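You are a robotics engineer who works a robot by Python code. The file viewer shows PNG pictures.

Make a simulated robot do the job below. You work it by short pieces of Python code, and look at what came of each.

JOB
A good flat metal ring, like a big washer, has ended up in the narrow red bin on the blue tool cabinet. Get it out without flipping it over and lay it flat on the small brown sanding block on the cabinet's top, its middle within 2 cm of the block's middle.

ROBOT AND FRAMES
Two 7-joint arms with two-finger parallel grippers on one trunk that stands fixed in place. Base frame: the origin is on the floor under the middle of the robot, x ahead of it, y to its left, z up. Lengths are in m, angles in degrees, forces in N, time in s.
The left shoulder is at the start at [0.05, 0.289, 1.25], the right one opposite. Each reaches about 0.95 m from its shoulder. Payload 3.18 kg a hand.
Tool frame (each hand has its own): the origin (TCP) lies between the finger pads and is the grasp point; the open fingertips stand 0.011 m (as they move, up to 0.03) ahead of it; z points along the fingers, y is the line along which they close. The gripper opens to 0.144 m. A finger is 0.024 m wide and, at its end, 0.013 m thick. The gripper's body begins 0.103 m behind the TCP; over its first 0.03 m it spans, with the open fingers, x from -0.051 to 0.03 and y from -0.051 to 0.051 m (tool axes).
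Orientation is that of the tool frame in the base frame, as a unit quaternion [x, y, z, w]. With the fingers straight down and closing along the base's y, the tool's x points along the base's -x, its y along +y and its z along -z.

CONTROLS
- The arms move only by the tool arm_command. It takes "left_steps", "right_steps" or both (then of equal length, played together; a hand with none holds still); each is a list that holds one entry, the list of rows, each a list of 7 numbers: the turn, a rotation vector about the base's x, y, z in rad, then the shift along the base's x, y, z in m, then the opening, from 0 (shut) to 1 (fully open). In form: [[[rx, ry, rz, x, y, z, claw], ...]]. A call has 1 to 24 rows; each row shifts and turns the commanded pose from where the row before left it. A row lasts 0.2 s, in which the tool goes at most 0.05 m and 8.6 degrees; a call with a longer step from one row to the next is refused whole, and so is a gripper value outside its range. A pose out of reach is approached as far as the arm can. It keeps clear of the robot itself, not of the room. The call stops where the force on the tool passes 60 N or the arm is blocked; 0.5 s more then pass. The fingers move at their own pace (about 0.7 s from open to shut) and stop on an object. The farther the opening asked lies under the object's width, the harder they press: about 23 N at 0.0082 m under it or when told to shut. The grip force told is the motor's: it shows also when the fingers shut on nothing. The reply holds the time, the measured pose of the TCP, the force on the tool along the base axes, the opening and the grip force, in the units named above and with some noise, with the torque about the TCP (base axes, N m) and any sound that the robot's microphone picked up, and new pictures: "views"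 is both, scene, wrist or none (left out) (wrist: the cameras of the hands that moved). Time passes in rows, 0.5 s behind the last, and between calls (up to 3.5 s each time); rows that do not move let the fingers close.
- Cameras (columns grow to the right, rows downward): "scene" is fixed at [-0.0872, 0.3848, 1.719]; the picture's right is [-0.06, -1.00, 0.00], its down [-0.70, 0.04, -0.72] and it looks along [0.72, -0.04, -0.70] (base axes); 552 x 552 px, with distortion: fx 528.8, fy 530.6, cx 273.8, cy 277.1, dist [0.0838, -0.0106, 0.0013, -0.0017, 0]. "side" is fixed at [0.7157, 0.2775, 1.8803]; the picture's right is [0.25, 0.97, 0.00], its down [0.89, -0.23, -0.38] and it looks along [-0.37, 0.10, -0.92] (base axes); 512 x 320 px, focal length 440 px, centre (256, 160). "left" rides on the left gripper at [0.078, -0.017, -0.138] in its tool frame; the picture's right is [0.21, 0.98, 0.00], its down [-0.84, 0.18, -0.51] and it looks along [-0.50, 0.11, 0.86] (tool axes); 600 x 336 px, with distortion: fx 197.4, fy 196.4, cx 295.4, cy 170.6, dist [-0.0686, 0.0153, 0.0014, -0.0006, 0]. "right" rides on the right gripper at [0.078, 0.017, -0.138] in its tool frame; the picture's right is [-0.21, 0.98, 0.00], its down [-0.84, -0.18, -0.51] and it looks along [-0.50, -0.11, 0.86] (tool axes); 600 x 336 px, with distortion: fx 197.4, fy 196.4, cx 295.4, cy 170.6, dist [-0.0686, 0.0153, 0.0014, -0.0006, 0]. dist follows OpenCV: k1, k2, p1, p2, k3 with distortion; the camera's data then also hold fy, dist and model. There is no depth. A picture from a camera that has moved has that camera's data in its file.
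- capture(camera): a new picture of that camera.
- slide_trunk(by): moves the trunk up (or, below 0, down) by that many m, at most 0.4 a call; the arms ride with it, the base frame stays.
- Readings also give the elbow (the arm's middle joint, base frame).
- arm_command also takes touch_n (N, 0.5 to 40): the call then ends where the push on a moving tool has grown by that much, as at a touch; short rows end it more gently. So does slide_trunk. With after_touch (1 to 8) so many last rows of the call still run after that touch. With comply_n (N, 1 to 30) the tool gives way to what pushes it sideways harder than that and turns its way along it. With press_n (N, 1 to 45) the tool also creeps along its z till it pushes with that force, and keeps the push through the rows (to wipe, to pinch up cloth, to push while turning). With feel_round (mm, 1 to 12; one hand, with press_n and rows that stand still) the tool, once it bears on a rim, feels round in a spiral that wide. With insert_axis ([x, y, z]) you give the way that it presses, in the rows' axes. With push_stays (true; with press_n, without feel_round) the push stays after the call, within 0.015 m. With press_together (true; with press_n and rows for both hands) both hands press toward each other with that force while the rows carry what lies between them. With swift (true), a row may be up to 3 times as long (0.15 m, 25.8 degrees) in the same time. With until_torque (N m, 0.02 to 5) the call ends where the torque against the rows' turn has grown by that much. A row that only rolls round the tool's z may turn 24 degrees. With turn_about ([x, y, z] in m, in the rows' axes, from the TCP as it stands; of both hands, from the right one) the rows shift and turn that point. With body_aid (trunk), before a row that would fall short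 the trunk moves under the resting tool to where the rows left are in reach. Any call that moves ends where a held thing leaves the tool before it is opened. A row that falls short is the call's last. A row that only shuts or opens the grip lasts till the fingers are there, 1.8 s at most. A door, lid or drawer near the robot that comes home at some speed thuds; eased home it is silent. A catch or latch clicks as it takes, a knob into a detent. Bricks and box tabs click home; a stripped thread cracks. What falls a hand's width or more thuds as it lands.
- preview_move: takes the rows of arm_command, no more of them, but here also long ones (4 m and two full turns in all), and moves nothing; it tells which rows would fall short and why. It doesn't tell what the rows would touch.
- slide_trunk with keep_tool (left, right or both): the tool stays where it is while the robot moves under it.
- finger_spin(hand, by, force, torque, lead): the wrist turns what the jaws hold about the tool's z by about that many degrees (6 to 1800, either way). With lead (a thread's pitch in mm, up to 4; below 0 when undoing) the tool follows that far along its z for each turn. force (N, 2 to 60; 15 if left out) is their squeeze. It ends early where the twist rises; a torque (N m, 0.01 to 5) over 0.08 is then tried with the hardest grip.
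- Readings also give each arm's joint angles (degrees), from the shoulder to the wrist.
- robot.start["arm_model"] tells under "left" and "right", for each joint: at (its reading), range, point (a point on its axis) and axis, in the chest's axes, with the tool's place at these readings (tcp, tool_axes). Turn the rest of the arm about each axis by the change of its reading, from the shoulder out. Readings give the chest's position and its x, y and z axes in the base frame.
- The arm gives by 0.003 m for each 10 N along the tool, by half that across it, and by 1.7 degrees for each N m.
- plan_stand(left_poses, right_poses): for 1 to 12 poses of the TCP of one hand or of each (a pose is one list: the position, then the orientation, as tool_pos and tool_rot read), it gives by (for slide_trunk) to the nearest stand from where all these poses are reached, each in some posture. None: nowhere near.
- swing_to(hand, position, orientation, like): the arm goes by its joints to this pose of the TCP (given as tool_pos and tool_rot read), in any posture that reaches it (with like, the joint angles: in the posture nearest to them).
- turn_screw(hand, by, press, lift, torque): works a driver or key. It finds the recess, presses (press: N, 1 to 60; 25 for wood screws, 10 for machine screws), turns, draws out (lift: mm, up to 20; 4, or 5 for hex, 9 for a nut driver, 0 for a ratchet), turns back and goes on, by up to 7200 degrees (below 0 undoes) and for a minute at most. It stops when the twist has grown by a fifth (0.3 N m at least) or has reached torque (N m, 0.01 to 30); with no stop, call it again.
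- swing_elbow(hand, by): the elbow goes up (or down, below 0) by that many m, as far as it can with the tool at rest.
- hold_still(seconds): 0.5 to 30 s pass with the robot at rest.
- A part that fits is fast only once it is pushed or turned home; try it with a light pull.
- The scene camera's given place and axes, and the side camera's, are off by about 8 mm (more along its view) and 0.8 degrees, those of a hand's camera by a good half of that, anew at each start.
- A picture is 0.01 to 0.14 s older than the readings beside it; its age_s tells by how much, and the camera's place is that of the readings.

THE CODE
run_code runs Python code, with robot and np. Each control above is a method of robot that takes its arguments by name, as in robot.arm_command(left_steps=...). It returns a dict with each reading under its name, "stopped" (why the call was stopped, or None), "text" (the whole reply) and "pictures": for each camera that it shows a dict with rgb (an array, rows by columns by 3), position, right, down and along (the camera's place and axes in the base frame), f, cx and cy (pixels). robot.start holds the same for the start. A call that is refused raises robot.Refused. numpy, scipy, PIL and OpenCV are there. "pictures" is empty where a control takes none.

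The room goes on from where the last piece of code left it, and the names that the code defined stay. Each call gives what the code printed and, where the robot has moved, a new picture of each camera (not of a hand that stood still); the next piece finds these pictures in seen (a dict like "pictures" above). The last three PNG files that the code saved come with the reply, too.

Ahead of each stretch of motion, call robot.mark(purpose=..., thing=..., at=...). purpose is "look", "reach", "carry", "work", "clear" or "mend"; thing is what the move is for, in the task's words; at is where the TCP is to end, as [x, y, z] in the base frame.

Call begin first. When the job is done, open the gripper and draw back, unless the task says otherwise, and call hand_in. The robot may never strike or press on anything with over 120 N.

Request:
begin()

```text
The code runs in /workdir/runs/start0.
t: 0.0
left_tool_pos: [0.4191, 0.5426, 1.2378]
left_tool_rot: [0.0, 1.0, 0.0, 0.0]
left_wrist_force: [-0.4, -0.6, 0.1]
left_moment: [0.04, 0.01, -0.01]
left_grip_width: 0.1438
left_grip_force: 0.1
left_joint angles: [-4.8, 117.6, 19.3, 97.7, -102.6, 122.0, 153.9]
left_elbow: [0.0934, 0.6062, 1.4214]
right_tool_pos: [0.4152, 0.05, 1.1717]
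right_tool_rot: [0.0, 1.0, 0.0, 0.0]
right_wrist_force: [0.5, 1.1, 0.5]
right_moment: [0.02, 0.01, -0.02]
right_grip_width: 0.1436
right_grip_force: 0.1
right_joint angles: [119.0, 4.3, -94.0, 93.1, -94.5, 105.4, -126.3]
right_elbow: [0.3742, -0.2839, 1.4253]
trunk travel left (down, up): [-0.329, 0.041]
chest position: [0.0301, 0.0, 1.2503]
chest axes: [[1.0, 0.0, -0.0006], [0.0, 1.0, 0.0], [0.0006, 0.0, 1.0]]
at 0 s; pictures: scene, right, left, side
```

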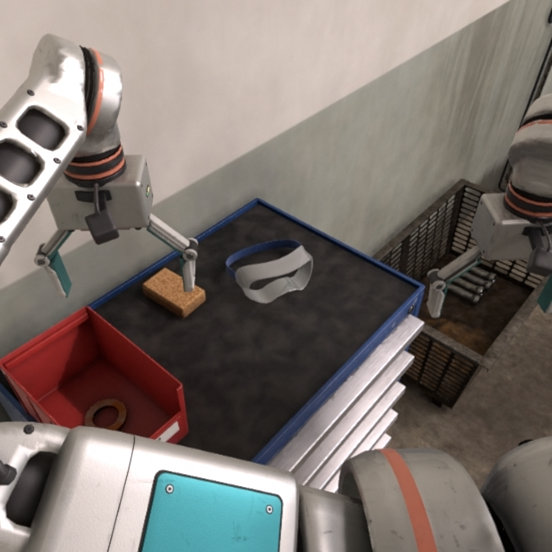

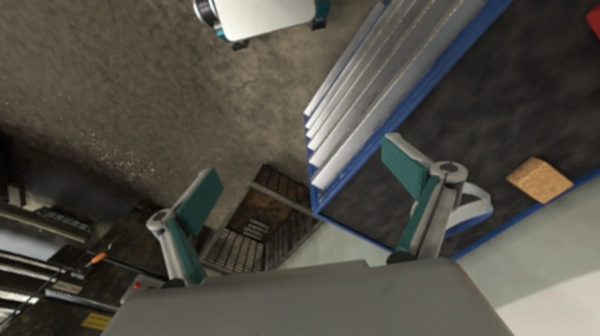

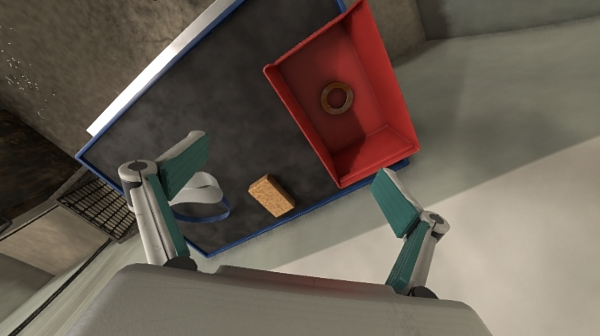

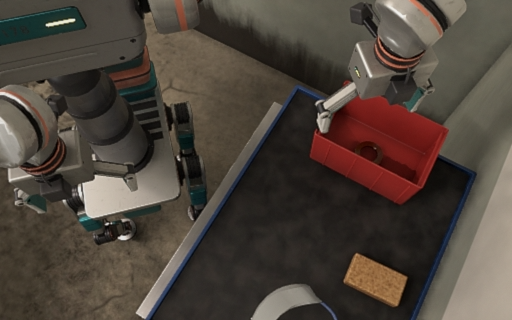

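```python
from PIL import Image
import cv2
P=robot.start['pictures']
for k,v in P.items():
    print(k,{a:(b if a!='rgb' else b.shape) for a,b in v.items()})
print({k:v for k,v in robot.start.items() if k not in('pictures','text')})
def crop(p,x0,y0,x1,y1,s,name):
    im=Image.fromarray(np.asarray(p['rgb']).astype(np.uint8)).crop((x0,y0,x1,y1)).resize(((x1-x0)*s,(y1-y0)*s),Image.BICUBIC)
    im.save(name)
crop(P['scene'],0,250,230,470,4,'a.png')
crop(P['left'],230,0,440,230,4,'b.png')
crop(P['side'],290,80,490,320,4,'c.png')
```

```text
scene {'position': array([-0.0872,  0.3848,  1.719 ]), 'right': array([-0.0592, -0.9982,  0.    ]), 'down': array([-0.6958,  0.0413, -0.717 ]), 'along': array([ 0.7157, -0.0425, -0.6971]), 'f': 528.8, 'cx': 273.8, 'cy': 277.1, 'fy': 530.6, 'dist': array([ 0.0838, -0.0106,  0.0013, -0.0017,  0.    ]), 'model': 'radial', 'age_s': 0.096, 'rgb': (552, 552, 3)}
right {'position': array([0.3375, 0.0661, 1.3093]), 'right': array([ 2.075e-01,  9.782e-01, -6.000e-04]), 'down': array([ 0.8432, -0.1784,  0.5072]), 'along': array([ 0.496 , -0.1058, -0.8619]), 'f': 197.4, 'cx': 295.4, 'cy': 170.6, 'fy': 196.4, 'dist': array([-0.0686,  0.0153,  0.0014, -0.0006,  0.    ]), 'model': 'radial', 'age_s': 0.081, 'rgb': (336, 600, 3)}
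left {'position': array([0.3419, 0.5252, 1.3767]), 'right': array([-2.095e-01,  9.778e-01, -1.000e-04]), 'down': array([0.8424, 0.1805, 0.5077]), 'along': array([ 0.4965,  0.1062, -0.8615]), 'f': 197.4, 'cx': 295.4, 'cy': 170.6, 'fy': 196.4, 'dist': array([-0.0686,  0.0153,  0.0014, -0.0006,  0.    ]), 'model': 'radial', 'age_s': 0.072, 'rgb': (336, 600, 3)}
side {'position': array([0.7157, 0.2775, 1.8803]), 'right': array([0.2479, 0.9688, 0.    ]), 'down': array([ 0.8946, -0.2289, -0.3838]), 'along': array([-0.3718,  0.0952, -0.9234]), 'f': 439.6, 'cx': 256.0, 'cy': 160.0, 'age_s': 0.096, 'rgb': (320, 512, 3)}
{'stopped': None, 't': 0.0, 'left_tool_pos': [0.4191, 0.5426, 1.2378], 'left_tool_rot': [0.0, 1.0, 0.0, 0.0], 'left_wrist_force': [-0.4, -0.6, 0.1], 'left_moment': [0.04, 0.01, -0.01], 'left_grip_width': 0.1438, 'left_grip_force': 0.1, 'left_joint angles': [-4.8, 117.6, 19.3, 97.7, -102.6, 122.0, 153.9], 'left_elbow': [0.0934, 0.6062, 1.4214], 'right_tool_pos': [0.4152, 0.05, 1.1717], 'right_tool_rot': [0.0, 1.0, 0.0, 0.0], 'right_wrist_force': [0.5, 1.1, 0.5], 'right_moment': [0.02, 0.01, -0.02], 'right_grip_width': 0.1436, 'right_grip_force': 0.1, 'right_joint angles': [119.0, 4.3, -94.0, 93.1, -94.5, 105.4, -126.3], 'right_elbow': [0.3742, -0.2839, 1.4253], 'trunk travel left (down, up)': [-0.329, 0.041], 'chest position': [0.0301, 0.0, 1.2503], 'chest axes': [[1.0, 0.0, -0.0006], [0.0, 1.0, 0.0], [0.0006, 0.0, 1.0]], 'arm_model': {'left': {'at': [-4.82, 117.61, 19.27, 97.75, -102.61, 121.97, 153.89], 'range': [[-66.0, 170.0], [-23.0, 147.0], [-147.0, 147.0], [2.0, 144.0], [-164.0, 164.0], [-164.0, 164.0], [-172.0, 172.0]], 'point': [[0.02, 0.2156, 0.0], [0.02, 0.2886, 0.0], [0.0243, 0.3854, 0.0504], [0.0644, 0.6064, 0.1747], [0.1719, 0.604, 0.2058], [0.3892, 0.5421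, 0.2396], [0.3893, 0.5421, 0.1846]], 'axis': [[0.0, -1.0, 0.0], [0.9965, 0.0, -0.084], [-0.0389, -0.8861, -0.4618], [0.2585, 0.4375, -0.8613], [-0.9512, 0.271, -0.1478], [-0.382, 0.7774, 0.4997], [-0.001, 0.0002, 1.0]], 'slides': [False, False, False, False, False, False, False], 'tcp': [0.3895, 0.5421, -0.0114], 'tool_axes': [[-1.0, -0.0005, -0.001], [-0.0005, 1.0, -0.0002], [0.001, -0.0002, -1.0]]}, 'right': {'at': [119.01, 4.31, -94.04, 93.08, -94.49, 105.39, -126.31], 'range': [[-66.0, 170.0], [-23.0, 147.0], [-147.0, 147.0], [2.0, 144.0], [-164.0, 164.0], [-164.0, 164.0], [-172.0, 172.0]], 'point': [[0.02, -0.2156, 0.0], [0.02, -0.2886, 0.0], [0.1152, -0.2968, 0.0528], [0.3406, -0.2848, 0.1752], [0.3736, -0.1783, 0.1848], [0.3857, 0.0496, 0.1731], [0.3857, 0.0496, 0.1181]], 'axis': [[0.0, -1.0, 0.0], [0.485, 0.0, -0.8745], [0.8721, -0.0751, 0.4836], [-0.4791, 0.0702, 0.8749], [0.0527, 0.9973, -0.0512], [-0.6975, 0.5127, -0.5006], [0.0006, 0.0, -1.0]], 'slides': [False, False, False, False, False, False, False], 'tcp': [0.3858, 0.0496, -0.0779], 'tool_axes': [[-1.0, -0.0001, -0.0006], [-0.0001, 1.0, 0.0], [0.0006, 0.0, -1.0]]}}}
at 0 s; pictures: a.png, b.png, c.png
```

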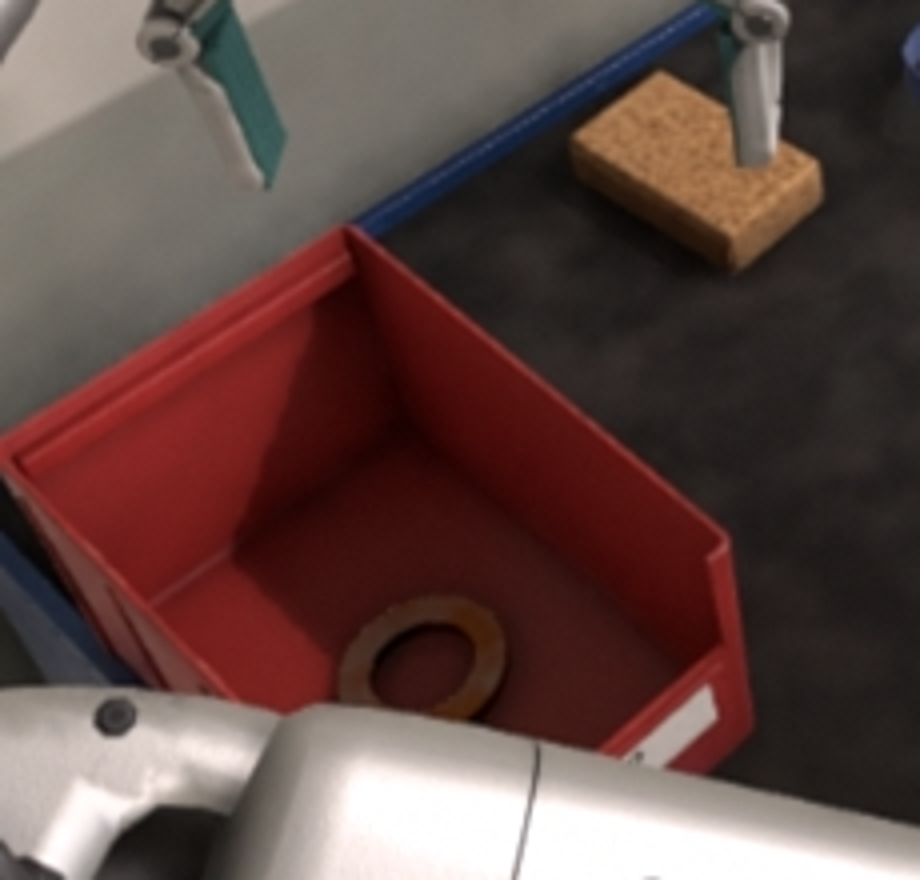

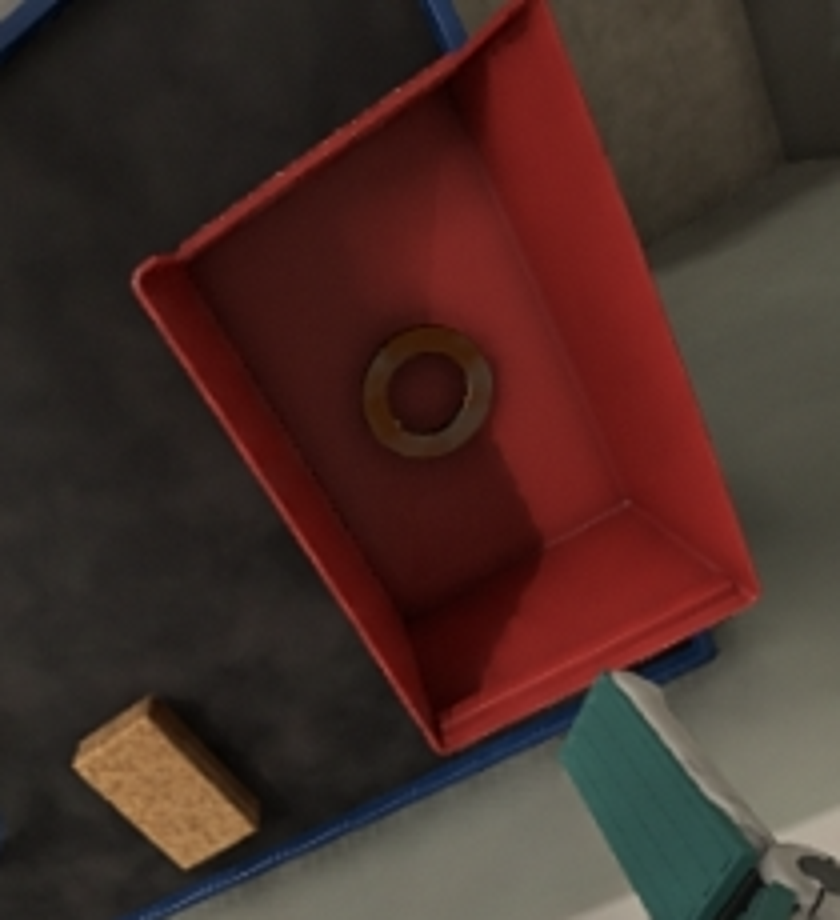

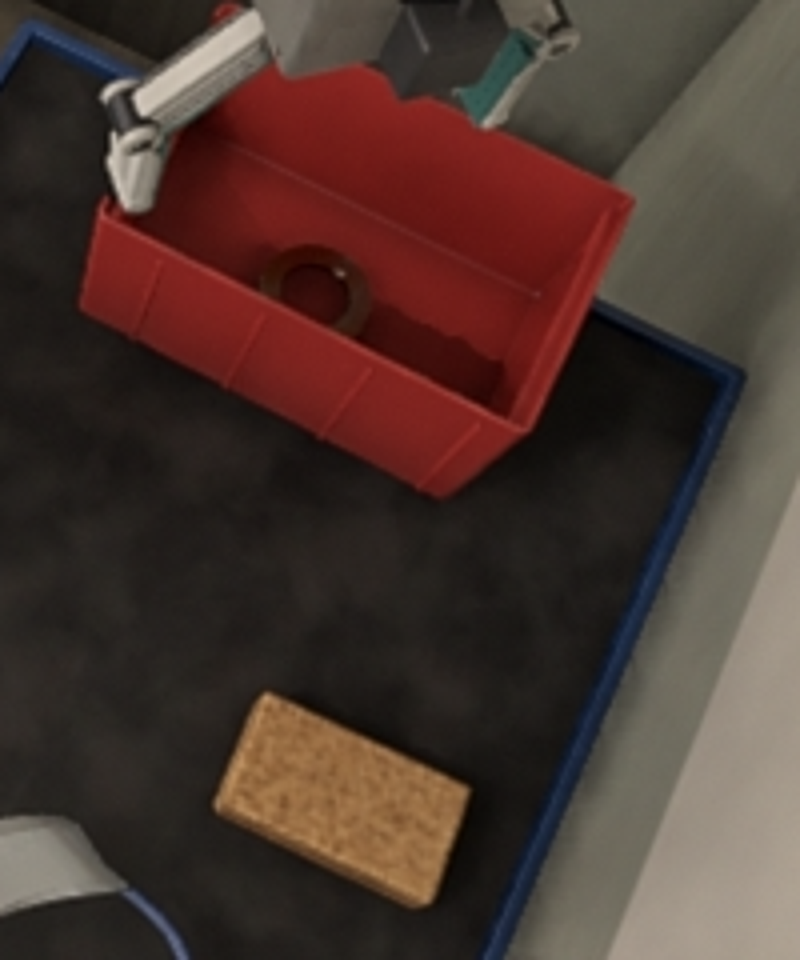

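```python
from scipy.spatial.transform import Rotation as Rot
def ray(p,u,v):
    K=np.array([[p['f'],0,p['cx']],[0,p.get('fy',p['f']),p['cy']],[0,0,1.]])
    d=np.array(p.get('dist',np.zeros(5)),float)
    xy=cv2.undistortPointsIter(np.array([[[u,v]]],float),K,d,None,None,(3,100,1e-10))[0,0]
    r=xy[0]*np.array(p['right'])+xy[1]*np.array(p['down'])+np.array(p['along'])
    return np.array(p['position']),r/np.linalg.norm(r)
def proj(p,X):
    X=np.atleast_2d(X).astype(float)
    Rm=np.array([p['right'],p['down'],p['along']])
    c=(X-p['position'])@Rm.T
    K=np.array([[p['f'],0,p['cx']],[0,p.get('fy',p['f']),p['cy']],[0,0,1.]])
    d=np.array(p.get('dist',np.zeros(5)),float)
    return cv2.projectPoints(c,np.zeros(3),np.zeros(3),K,d)[0][:,0]
def tri(rs):
    A=np.zeros((3,3));b=np.zeros(3)
    for o,r in rs:
        M=np.eye(3)-np.outer(r,r);A+=M;b+=M@o
    X=np.linalg.solve(A,b)
    return X,[np.linalg.norm(np.cross(X-o,r)) for o,r in rs]
def onz(p,u,v,z):
    o,r=ray(p,u,v);return o+r*(z-o[2])/r[2]
off={'scene':(0,250),'left':(230,0),'side':(290,80)}
def px(c,X,Y): return off[c][0]+(X+.5)/4-.5,off[c][1]+(Y+.5)/4-.5
F={'A':dict(scene=(350,228),left=(440,752),side=(527,430)),
'B':dict(left=(757,597),side=(635,198)),
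'C':dict(scene=(725,540),left=(135,280),side=(105,210)),
'floorB':dict(left=(627,503),side=(540,295)),
'floorA':dict(left=(410,622),scene=(408,425)),
'ring':dict(scene=(423,660),left=(428,391),side=(315,292)),
'cabB':dict(left=(716,655),side=(745,373)),
'b1':dict(scene=(660,70),side=(432,897),left=(187,869)),
'b2':dict(scene=(571,137),side=(470,790),left=(257,830)),
'b3':dict(scene=(730,235),side=(268,692),left=(147,708)),
'b4':dict(scene=(820,160),side=(218,797),left=(75,763)),
}
T={}
for k,v in F.items():
    X,e=tri([ray(P[c],*px(c,*q)) for c,q in v.items()]);T[k]=X
    print(k,X.round(4),np.round(e,4))
print(np.linalg.norm(T['A']-T['B']),np.linalg.norm(T['A']-T['C']))
crop(P['scene'],0,0,552,552,2,'a.png')
crop(P['left'],0,0,600,336,2,'b.png')
crop(P['side'],0,0,512,320,2,'c.png')
```

```text
A [0.5277 0.653  1.077 ] [0.0048 0.006  0.0024]
B [0.4262 0.7525 1.0845] [0.0001 0.0001]
C [0.3632 0.4901 1.0775] [0.0033 0.0052 0.0031]
floorB [0.4261 0.7462 0.964 ] [0.0008 0.0008]
floorA [0.5359 0.6633 0.929 ] [0.0017 0.0017]
ring [0.3927 0.6242 0.9622] [0.0025 0.0031 0.0008]
cabB [0.4997 0.8362 0.9695] [0.0002 0.0002]
b1 [0.7158 0.5581 0.9843] [0.0048 0.0032 0.0056]
b2 [0.6735 0.5971 0.9815] [0.0055 0.0021 0.0062]
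b3 [0.601  0.5153 0.9794] [0.0029 0.0034 0.0052]
b4 [0.6453 0.475  0.9835] [0.0033 0.0012 0.0036]
0.14231458900244687 0.23155962066166685
at 0 s; pictures: a.png, b.png, c.png
```

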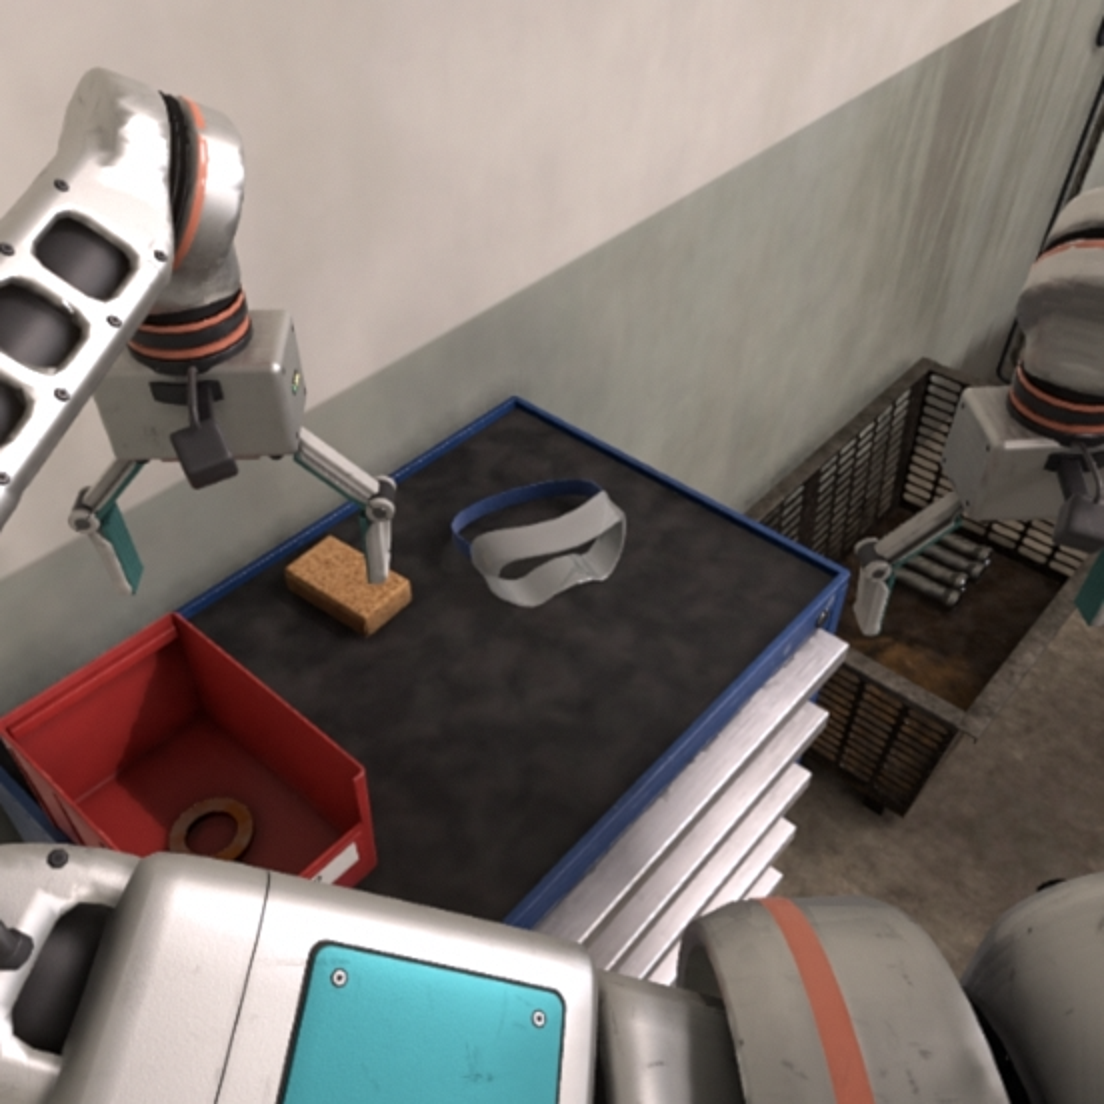

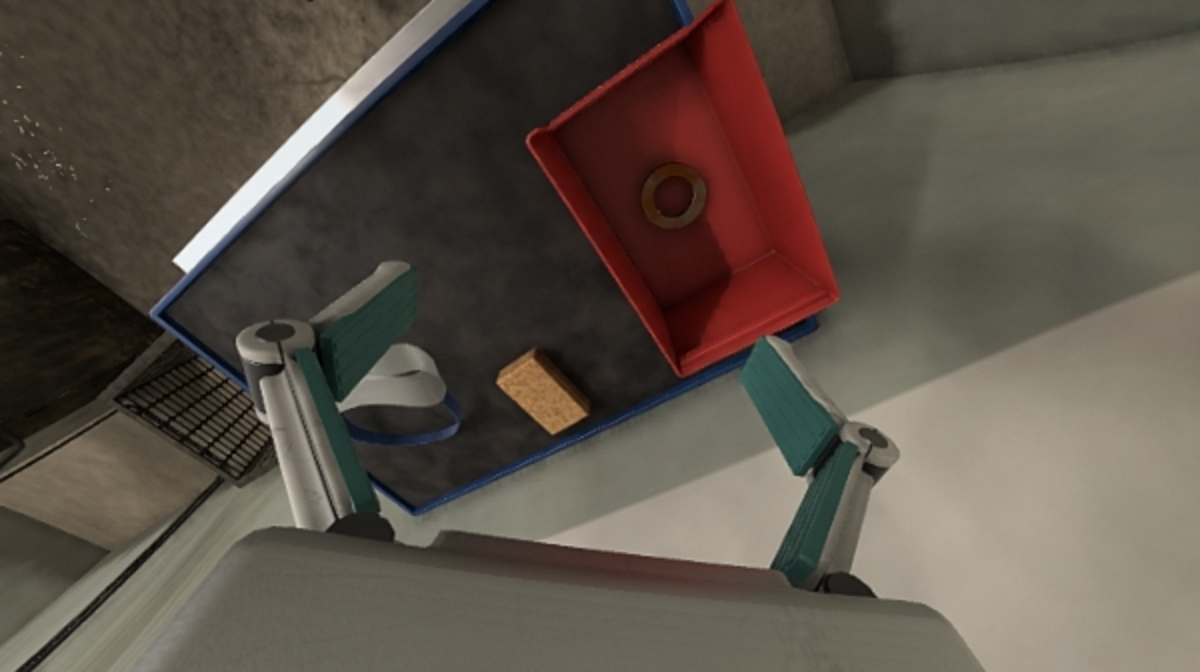

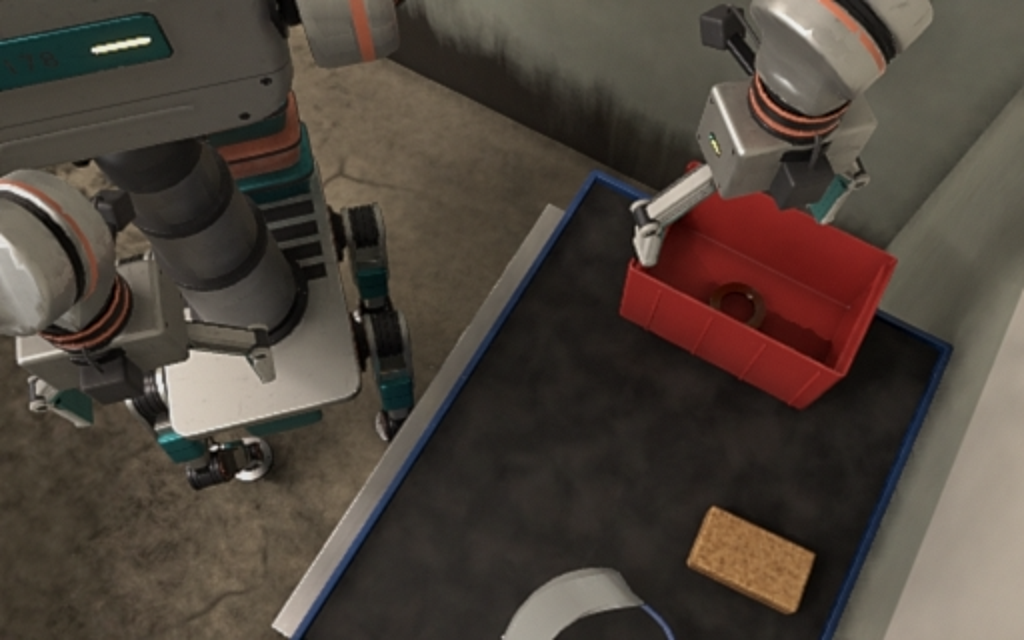

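```python
def avgcap(c,n=6):
    ps=[robot.capture(camera=c)['pictures'][c] for i in range(n)]
    p=dict(ps[-1]);p['rgb']=np.mean([q['rgb'].astype(float) for q in ps],0)
    for k in('position','right','down','along'): p[k]=np.mean([q[k] for q in ps],0)
    return p
P0={c:avgcap(c,4) for c in('scene','left','side','right')}
def crop(p,x0,y0,x1,y1,s,name,g=1.0,pts=None):
    a=(255*(np.asarray(p['rgb'],float)/255)**g).clip(0,255).astype(np.uint8)
    im=np.array(Image.fromarray(a).crop((x0,y0,x1,y1)).resize(((x1-x0)*s,(y1-y0)*s),Image.BICUBIC))
    if pts is not None:
        for u,v in pts:
            cv2.circle(im,(int(round((u-x0+.5)*s-.5)),int(round((v-y0+.5)*s-.5))),2,(0,255,255),-1)
    Image.fromarray(im).save(name)
crop(P0['scene'],70,385,140,440,14,'a.png',.6)
crop(P0['left'],310,70,365,125,16,'b.png',.6)
crop(P0['side'],345,130,395,175,18,'c.png',.6)
```

```text
at 0 s; pictures: a.png, b.png, c.png
```

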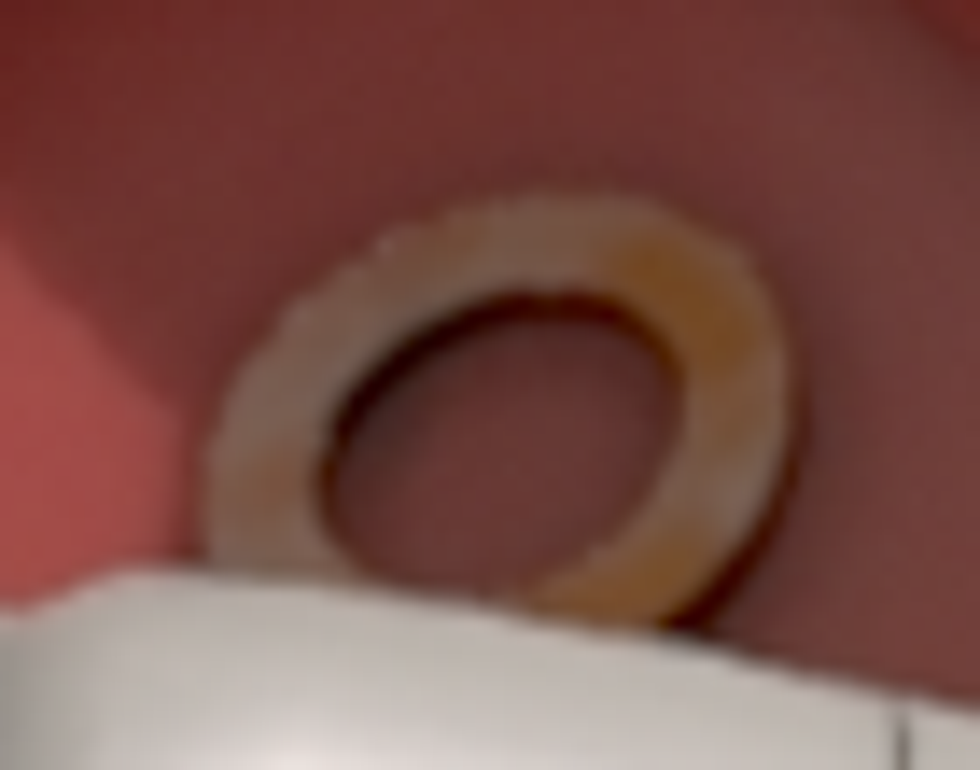

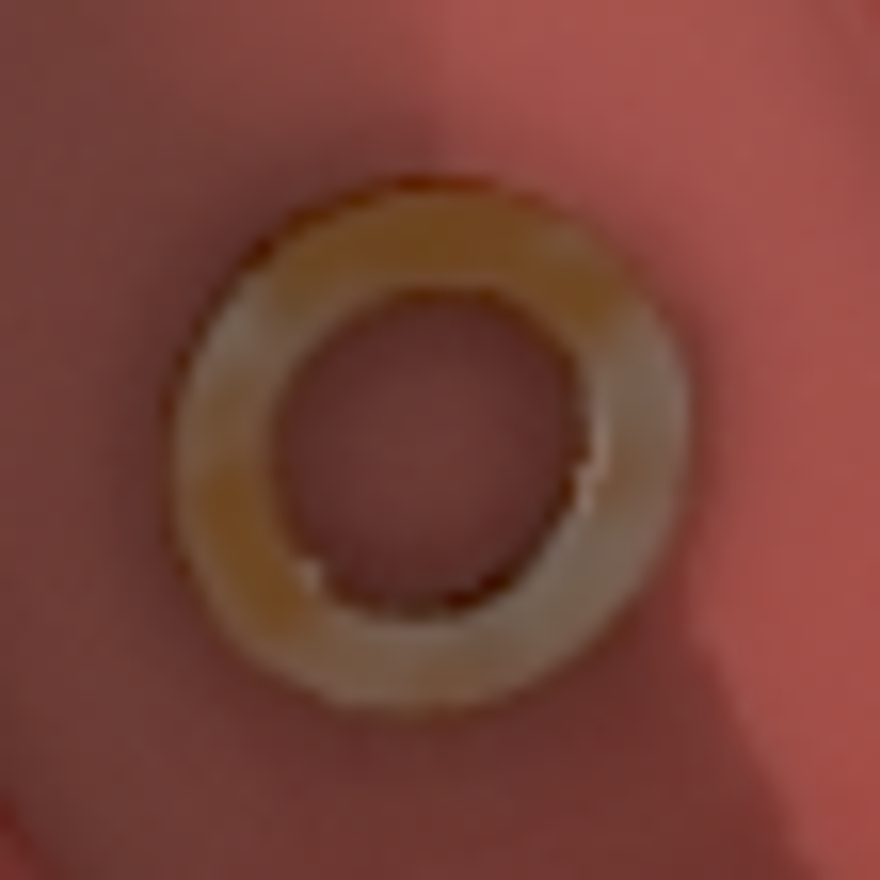

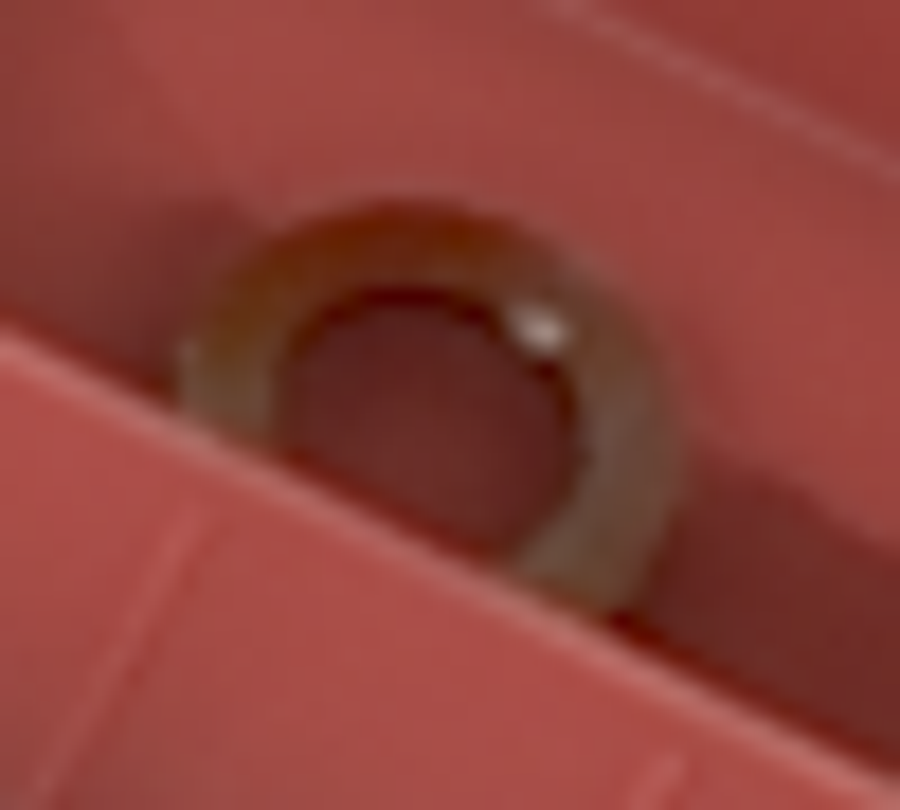

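```python
def cp(x0,y0,s,L): return [(x0+(X+.5)/s-.5,y0+(Y+.5)/s-.5) for X,Y in L]
def circ(Q):
    Q=np.array(Q)[:,:2];A=np.c_[2*Q,np.ones(len(Q))];s=np.linalg.lstsq(A,(Q**2).sum(1),rcond=None)[0]
    r=np.sqrt(s[2]+s[0]**2+s[1]**2);return s[:2].round(4),round(2*r,4),np.std(np.linalg.norm(Q-s[:2],axis=1)).round(4)
ro={'scene':cp(70,385,14,[(205,490),(240,365),(330,275),(450,210),(570,190),(700,225),(775,310),(787,410),(750,520),(670,610)]),
'left':cp(310,70,16,[(430,188),(560,215),(660,315),(690,420),(660,560),(560,670),(410,715),(270,670),(185,550),(175,440),(225,310),(320,220)]),
'side':cp(345,130,18,[(180,380),(215,290),(300,220),(410,200),(530,235),(630,320),(683,450),(660,560)])}
for c in ro: print(c,circ([onz(P0[c],*q,.962) for q in ro[c]]))
a=(T['A']-T['C']);a[2]=0;a/=np.linalg.norm(a);n=np.array([-a[1],a[0],0]);print(a,n)
for k in T: print(k,round((T[k]-T['ring'])@a,4),round((T[k]-T['ring'])@n,4))
# walls
for q in [(400,60),(590,160)]:
    X=onz(P0['side'],q[0]/2,q[1]/2,0);print('leftwall',X,(X-T['ring'])@a,(X-T['ring'])@n)
for q in [(855,80),(830,0),(790,130)]:
    X=onz(P0['left'],q[0]/2,q[1]/2,0);print('corner',X,(X-T['ring'])@a,(X-T['ring'])@n)
cur=np.array(robot.start['left_tool_pos'])
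w1=np.array([.3927,.6242,1.15]);w2=np.array([.3927,.6242,.985]);w3=np.array([.659,.536,1.15]);w4=np.array([.659,.536,1.01])
rows=[[0,0,np.radians(-45),*(w1-cur),.6],[0,0,0,*(w2-w1),.6],[0,0,0,*(w1-w2),.6],[0,0,0,*(w3-w1),.6],[0,0,0,*(w4-w3),.6]]
print(robot.preview_move(left_steps=[[list(map(float,r)) for r in rows]])['text'])
```

```text
scene (array([0.3896, 0.6266]), np.float64(0.0647), np.float64(0.0003))
left (array([0.3963, 0.622 ]), np.float64(0.0654), np.float64(0.0002))
side (array([0.394 , 0.6237]), np.float64(0.0641), np.float64(0.0004))
[0.71050238 0.70369479 0.        ] [-0.70369479  0.71050238  0.        ]
A 0.1162 -0.0745
B 0.1141 0.0676
C -0.1153 -0.0745
floorB 0.1096 0.0632
floorA 0.1292 -0.073
ring 0.0 0.0
cabB 0.2252 0.0753
b1 0.1831 -0.2743
b2 0.1805 -0.2168
b3 0.0714 -0.224
b4 0.0745 -0.2838
leftwall [-0.83500222  0.36915157  0.        ] -1.0517348255773797 0.6827009624276701
leftwall [-4.13530319e-01  7.68318489e-01  2.22044605e-16] -0.47138635468591994 0.6697224240841423
corner [0.06322064 1.28427352 0.        ] 0.23042120648365436 0.7008225428124196
corner [-0.096512    1.11644695  0.        ] -0.0011678993421973677 0.6939843844217916
corner [ 2.40288529e-01  1.14778361e+00 -2.22044605e-16] 0.260181124143059 0.47924437667104147
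every row is in reach
at 0 s; pictures: scene, side
```

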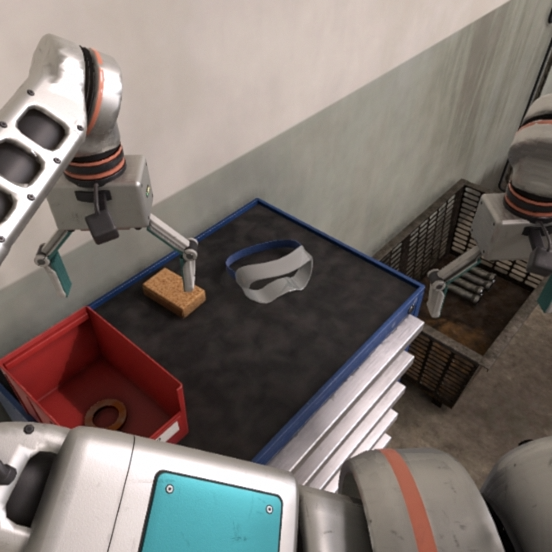

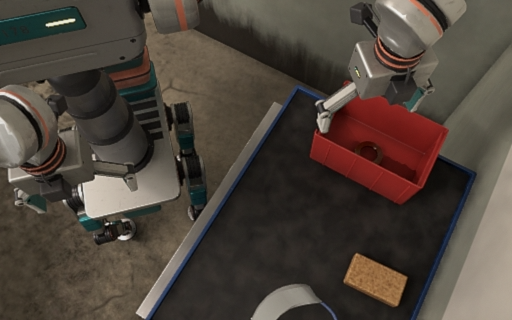

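```python
W=0.144
def show(r):
    print({k:r[k] for k in r if k.startswith('left') or k in('stopped','t')})
    for l in r['text'].split('\n'):
        if not l.startswith(('left_','right_','chest ax','t:')): print(l)
def ease(n):
    t=np.linspace(0,1,n+1);s=3*t**2-2*t**3;return s
def line_rows(d,rot,n,g0,g1):
    s=ease(n);ds=np.diff(s)
    return [[*map(float,np.array(rot)*k),*map(float,np.array(d)*k),float(g0+(g1-g0)*s[i+1])] for i,k in enumerate(ds)]
tgt=np.array([.3935,.6238,1.125])
robot.mark(purpose='reach',thing='flat metal ring',at=tgt.tolist())
g=0.082/W
r=robot.arm_command(left_steps=[line_rows(tgt-cur,[0,0,np.radians(-45)],9,1,g)],views='none')
show(r)
P1={c:avgcap(c,4) for c in('scene','left','side')}
crop(P1['scene'],0,150,276,460,4,'a.png',.8)
crop(P1['left'],0,0,600,336,2,'b.png',.8)
crop(P1['side'],280,0,512,240,4,'c.png',.8)
```

```text
{'stopped': None, 't': 2.6, 'left_tool_pos': [0.3931, 0.6237, 1.1245], 'left_tool_rot': [0.383, 0.924, 0.0, 0.002], 'left_wrist_force': [-0.8, -0.3, -0.7], 'left_moment': [-0.03, -0.06, -0.02], 'left_grip_width': 0.0811, 'left_grip_force': 0.1, 'left_joint angles': [14.5, 105.3, -8.4, 100.5, -111.8, 114.3, 105.3], 'left_elbow': [0.0561, 0.6405, 1.3444], "left joints allow a turn about the tool's z of": [280.0, -90.0]}
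left joints allow a turn about the tool's z of: [280.0, -90.0]
trunk travel left (down, up): [-0.329, 0.041]
chest position: [0.0301, -0.0001, 1.2504]
at 3 s; pictures: scene, left, side, a.png, b.png, c.png
```

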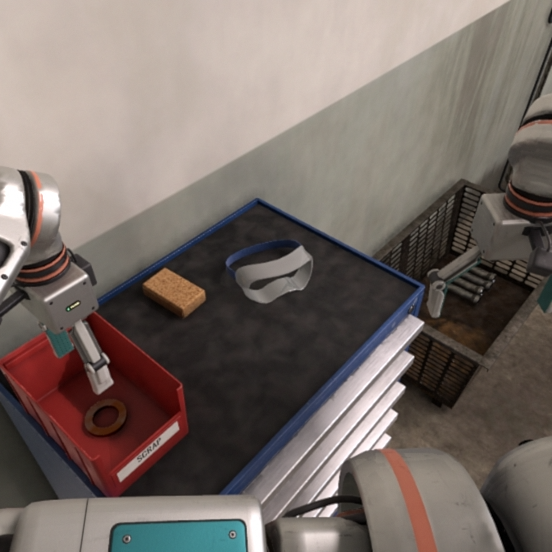

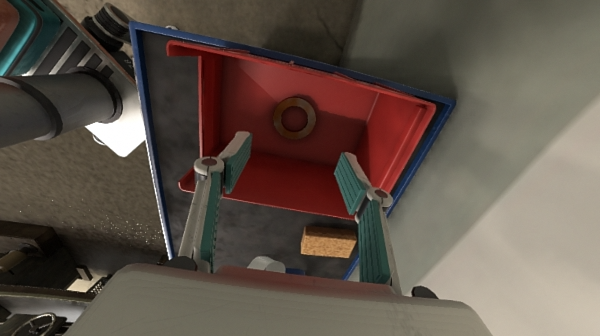

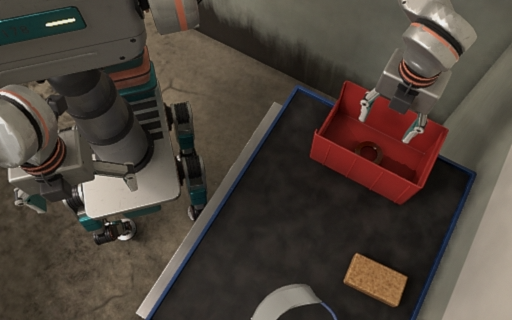

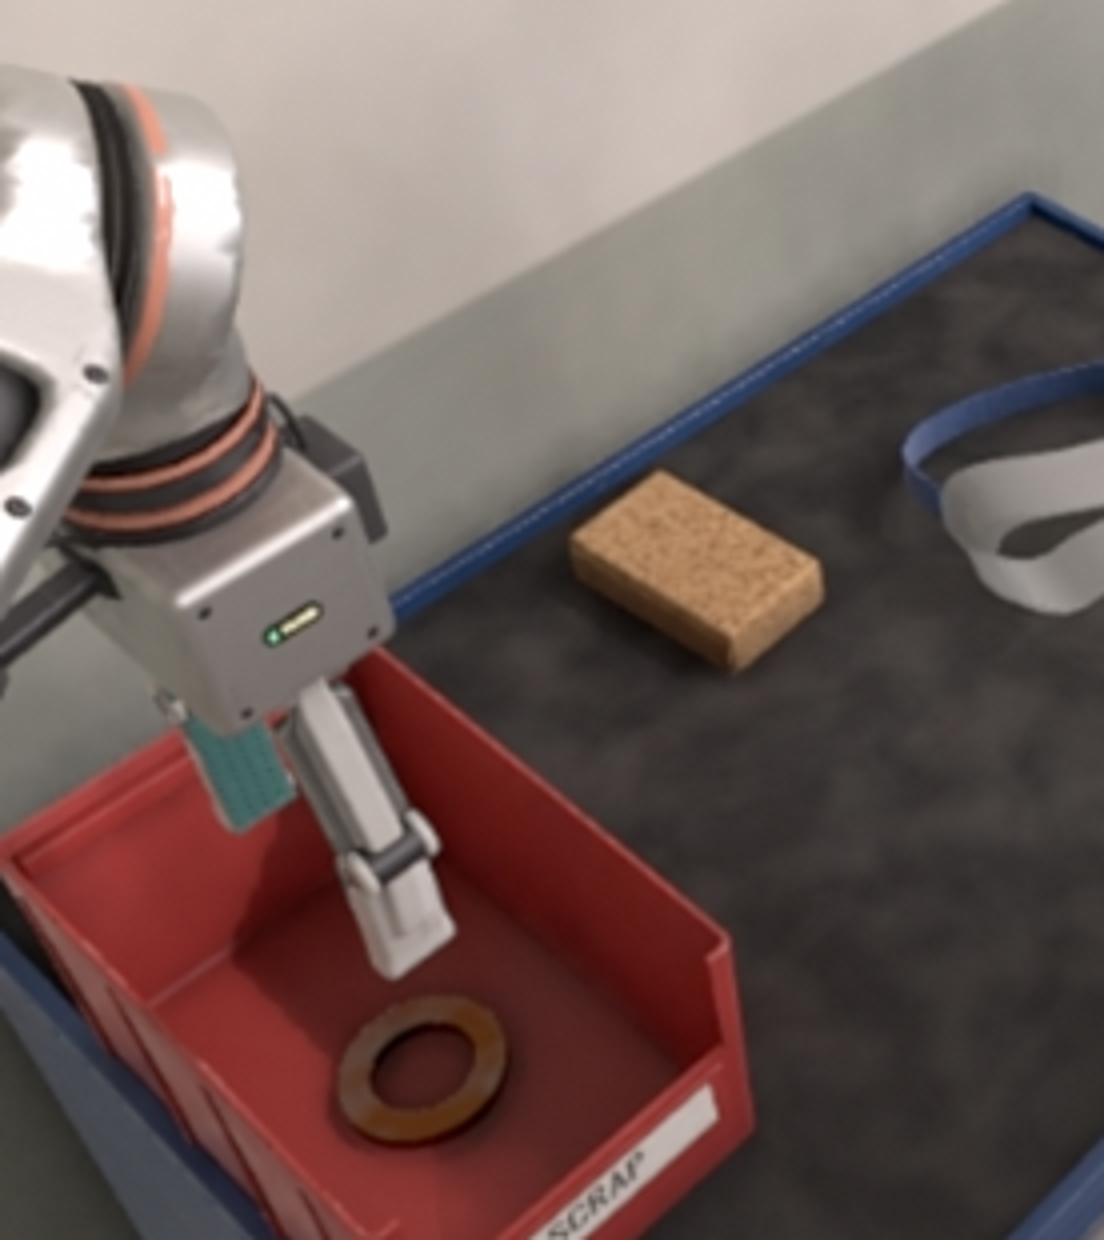

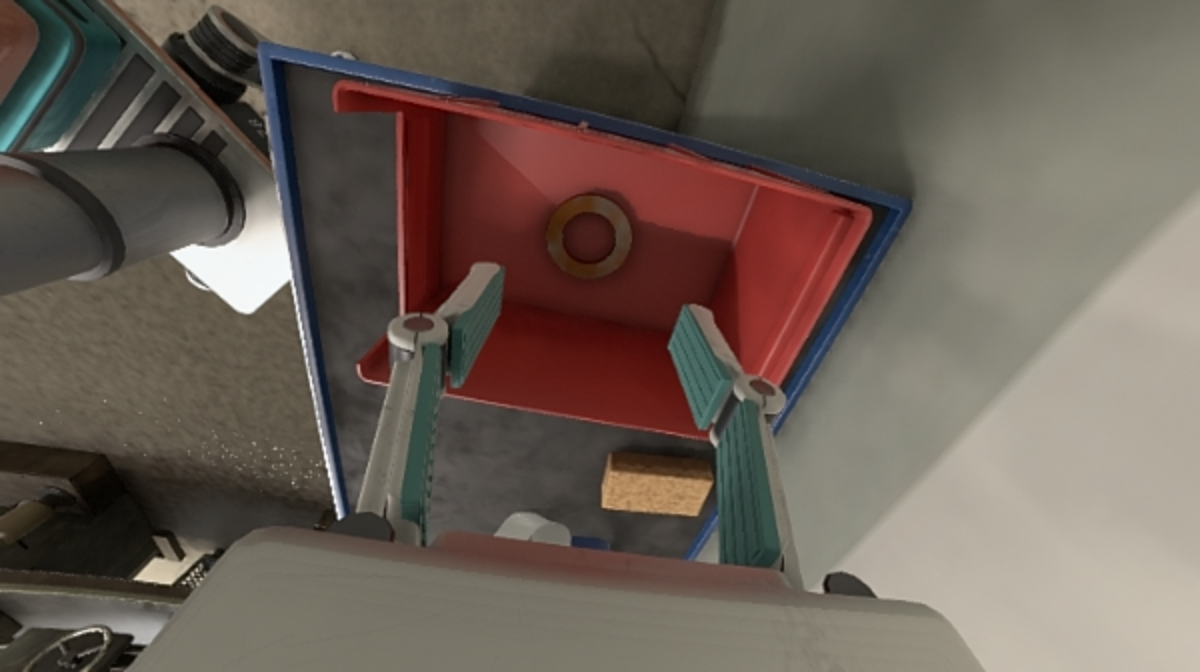

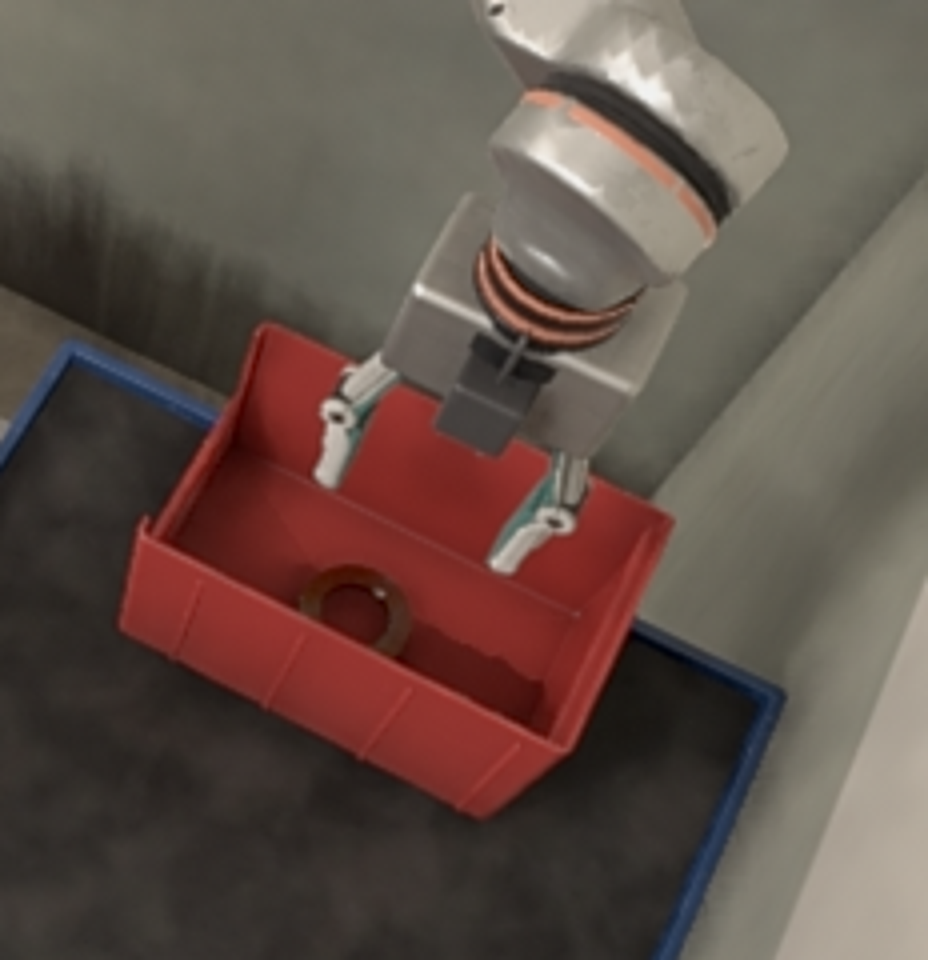

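```python
r1=r
crop(P1['left'],210,85,380,225,7,'a.png',.7)
crop(P1['scene'],35,320,140,445,9,'b.png',.7)
crop(P1['side'],345,85,435,175,12,'c.png',.7)
```

```text
at 3 s; pictures: a.png, b.png, c.png
```

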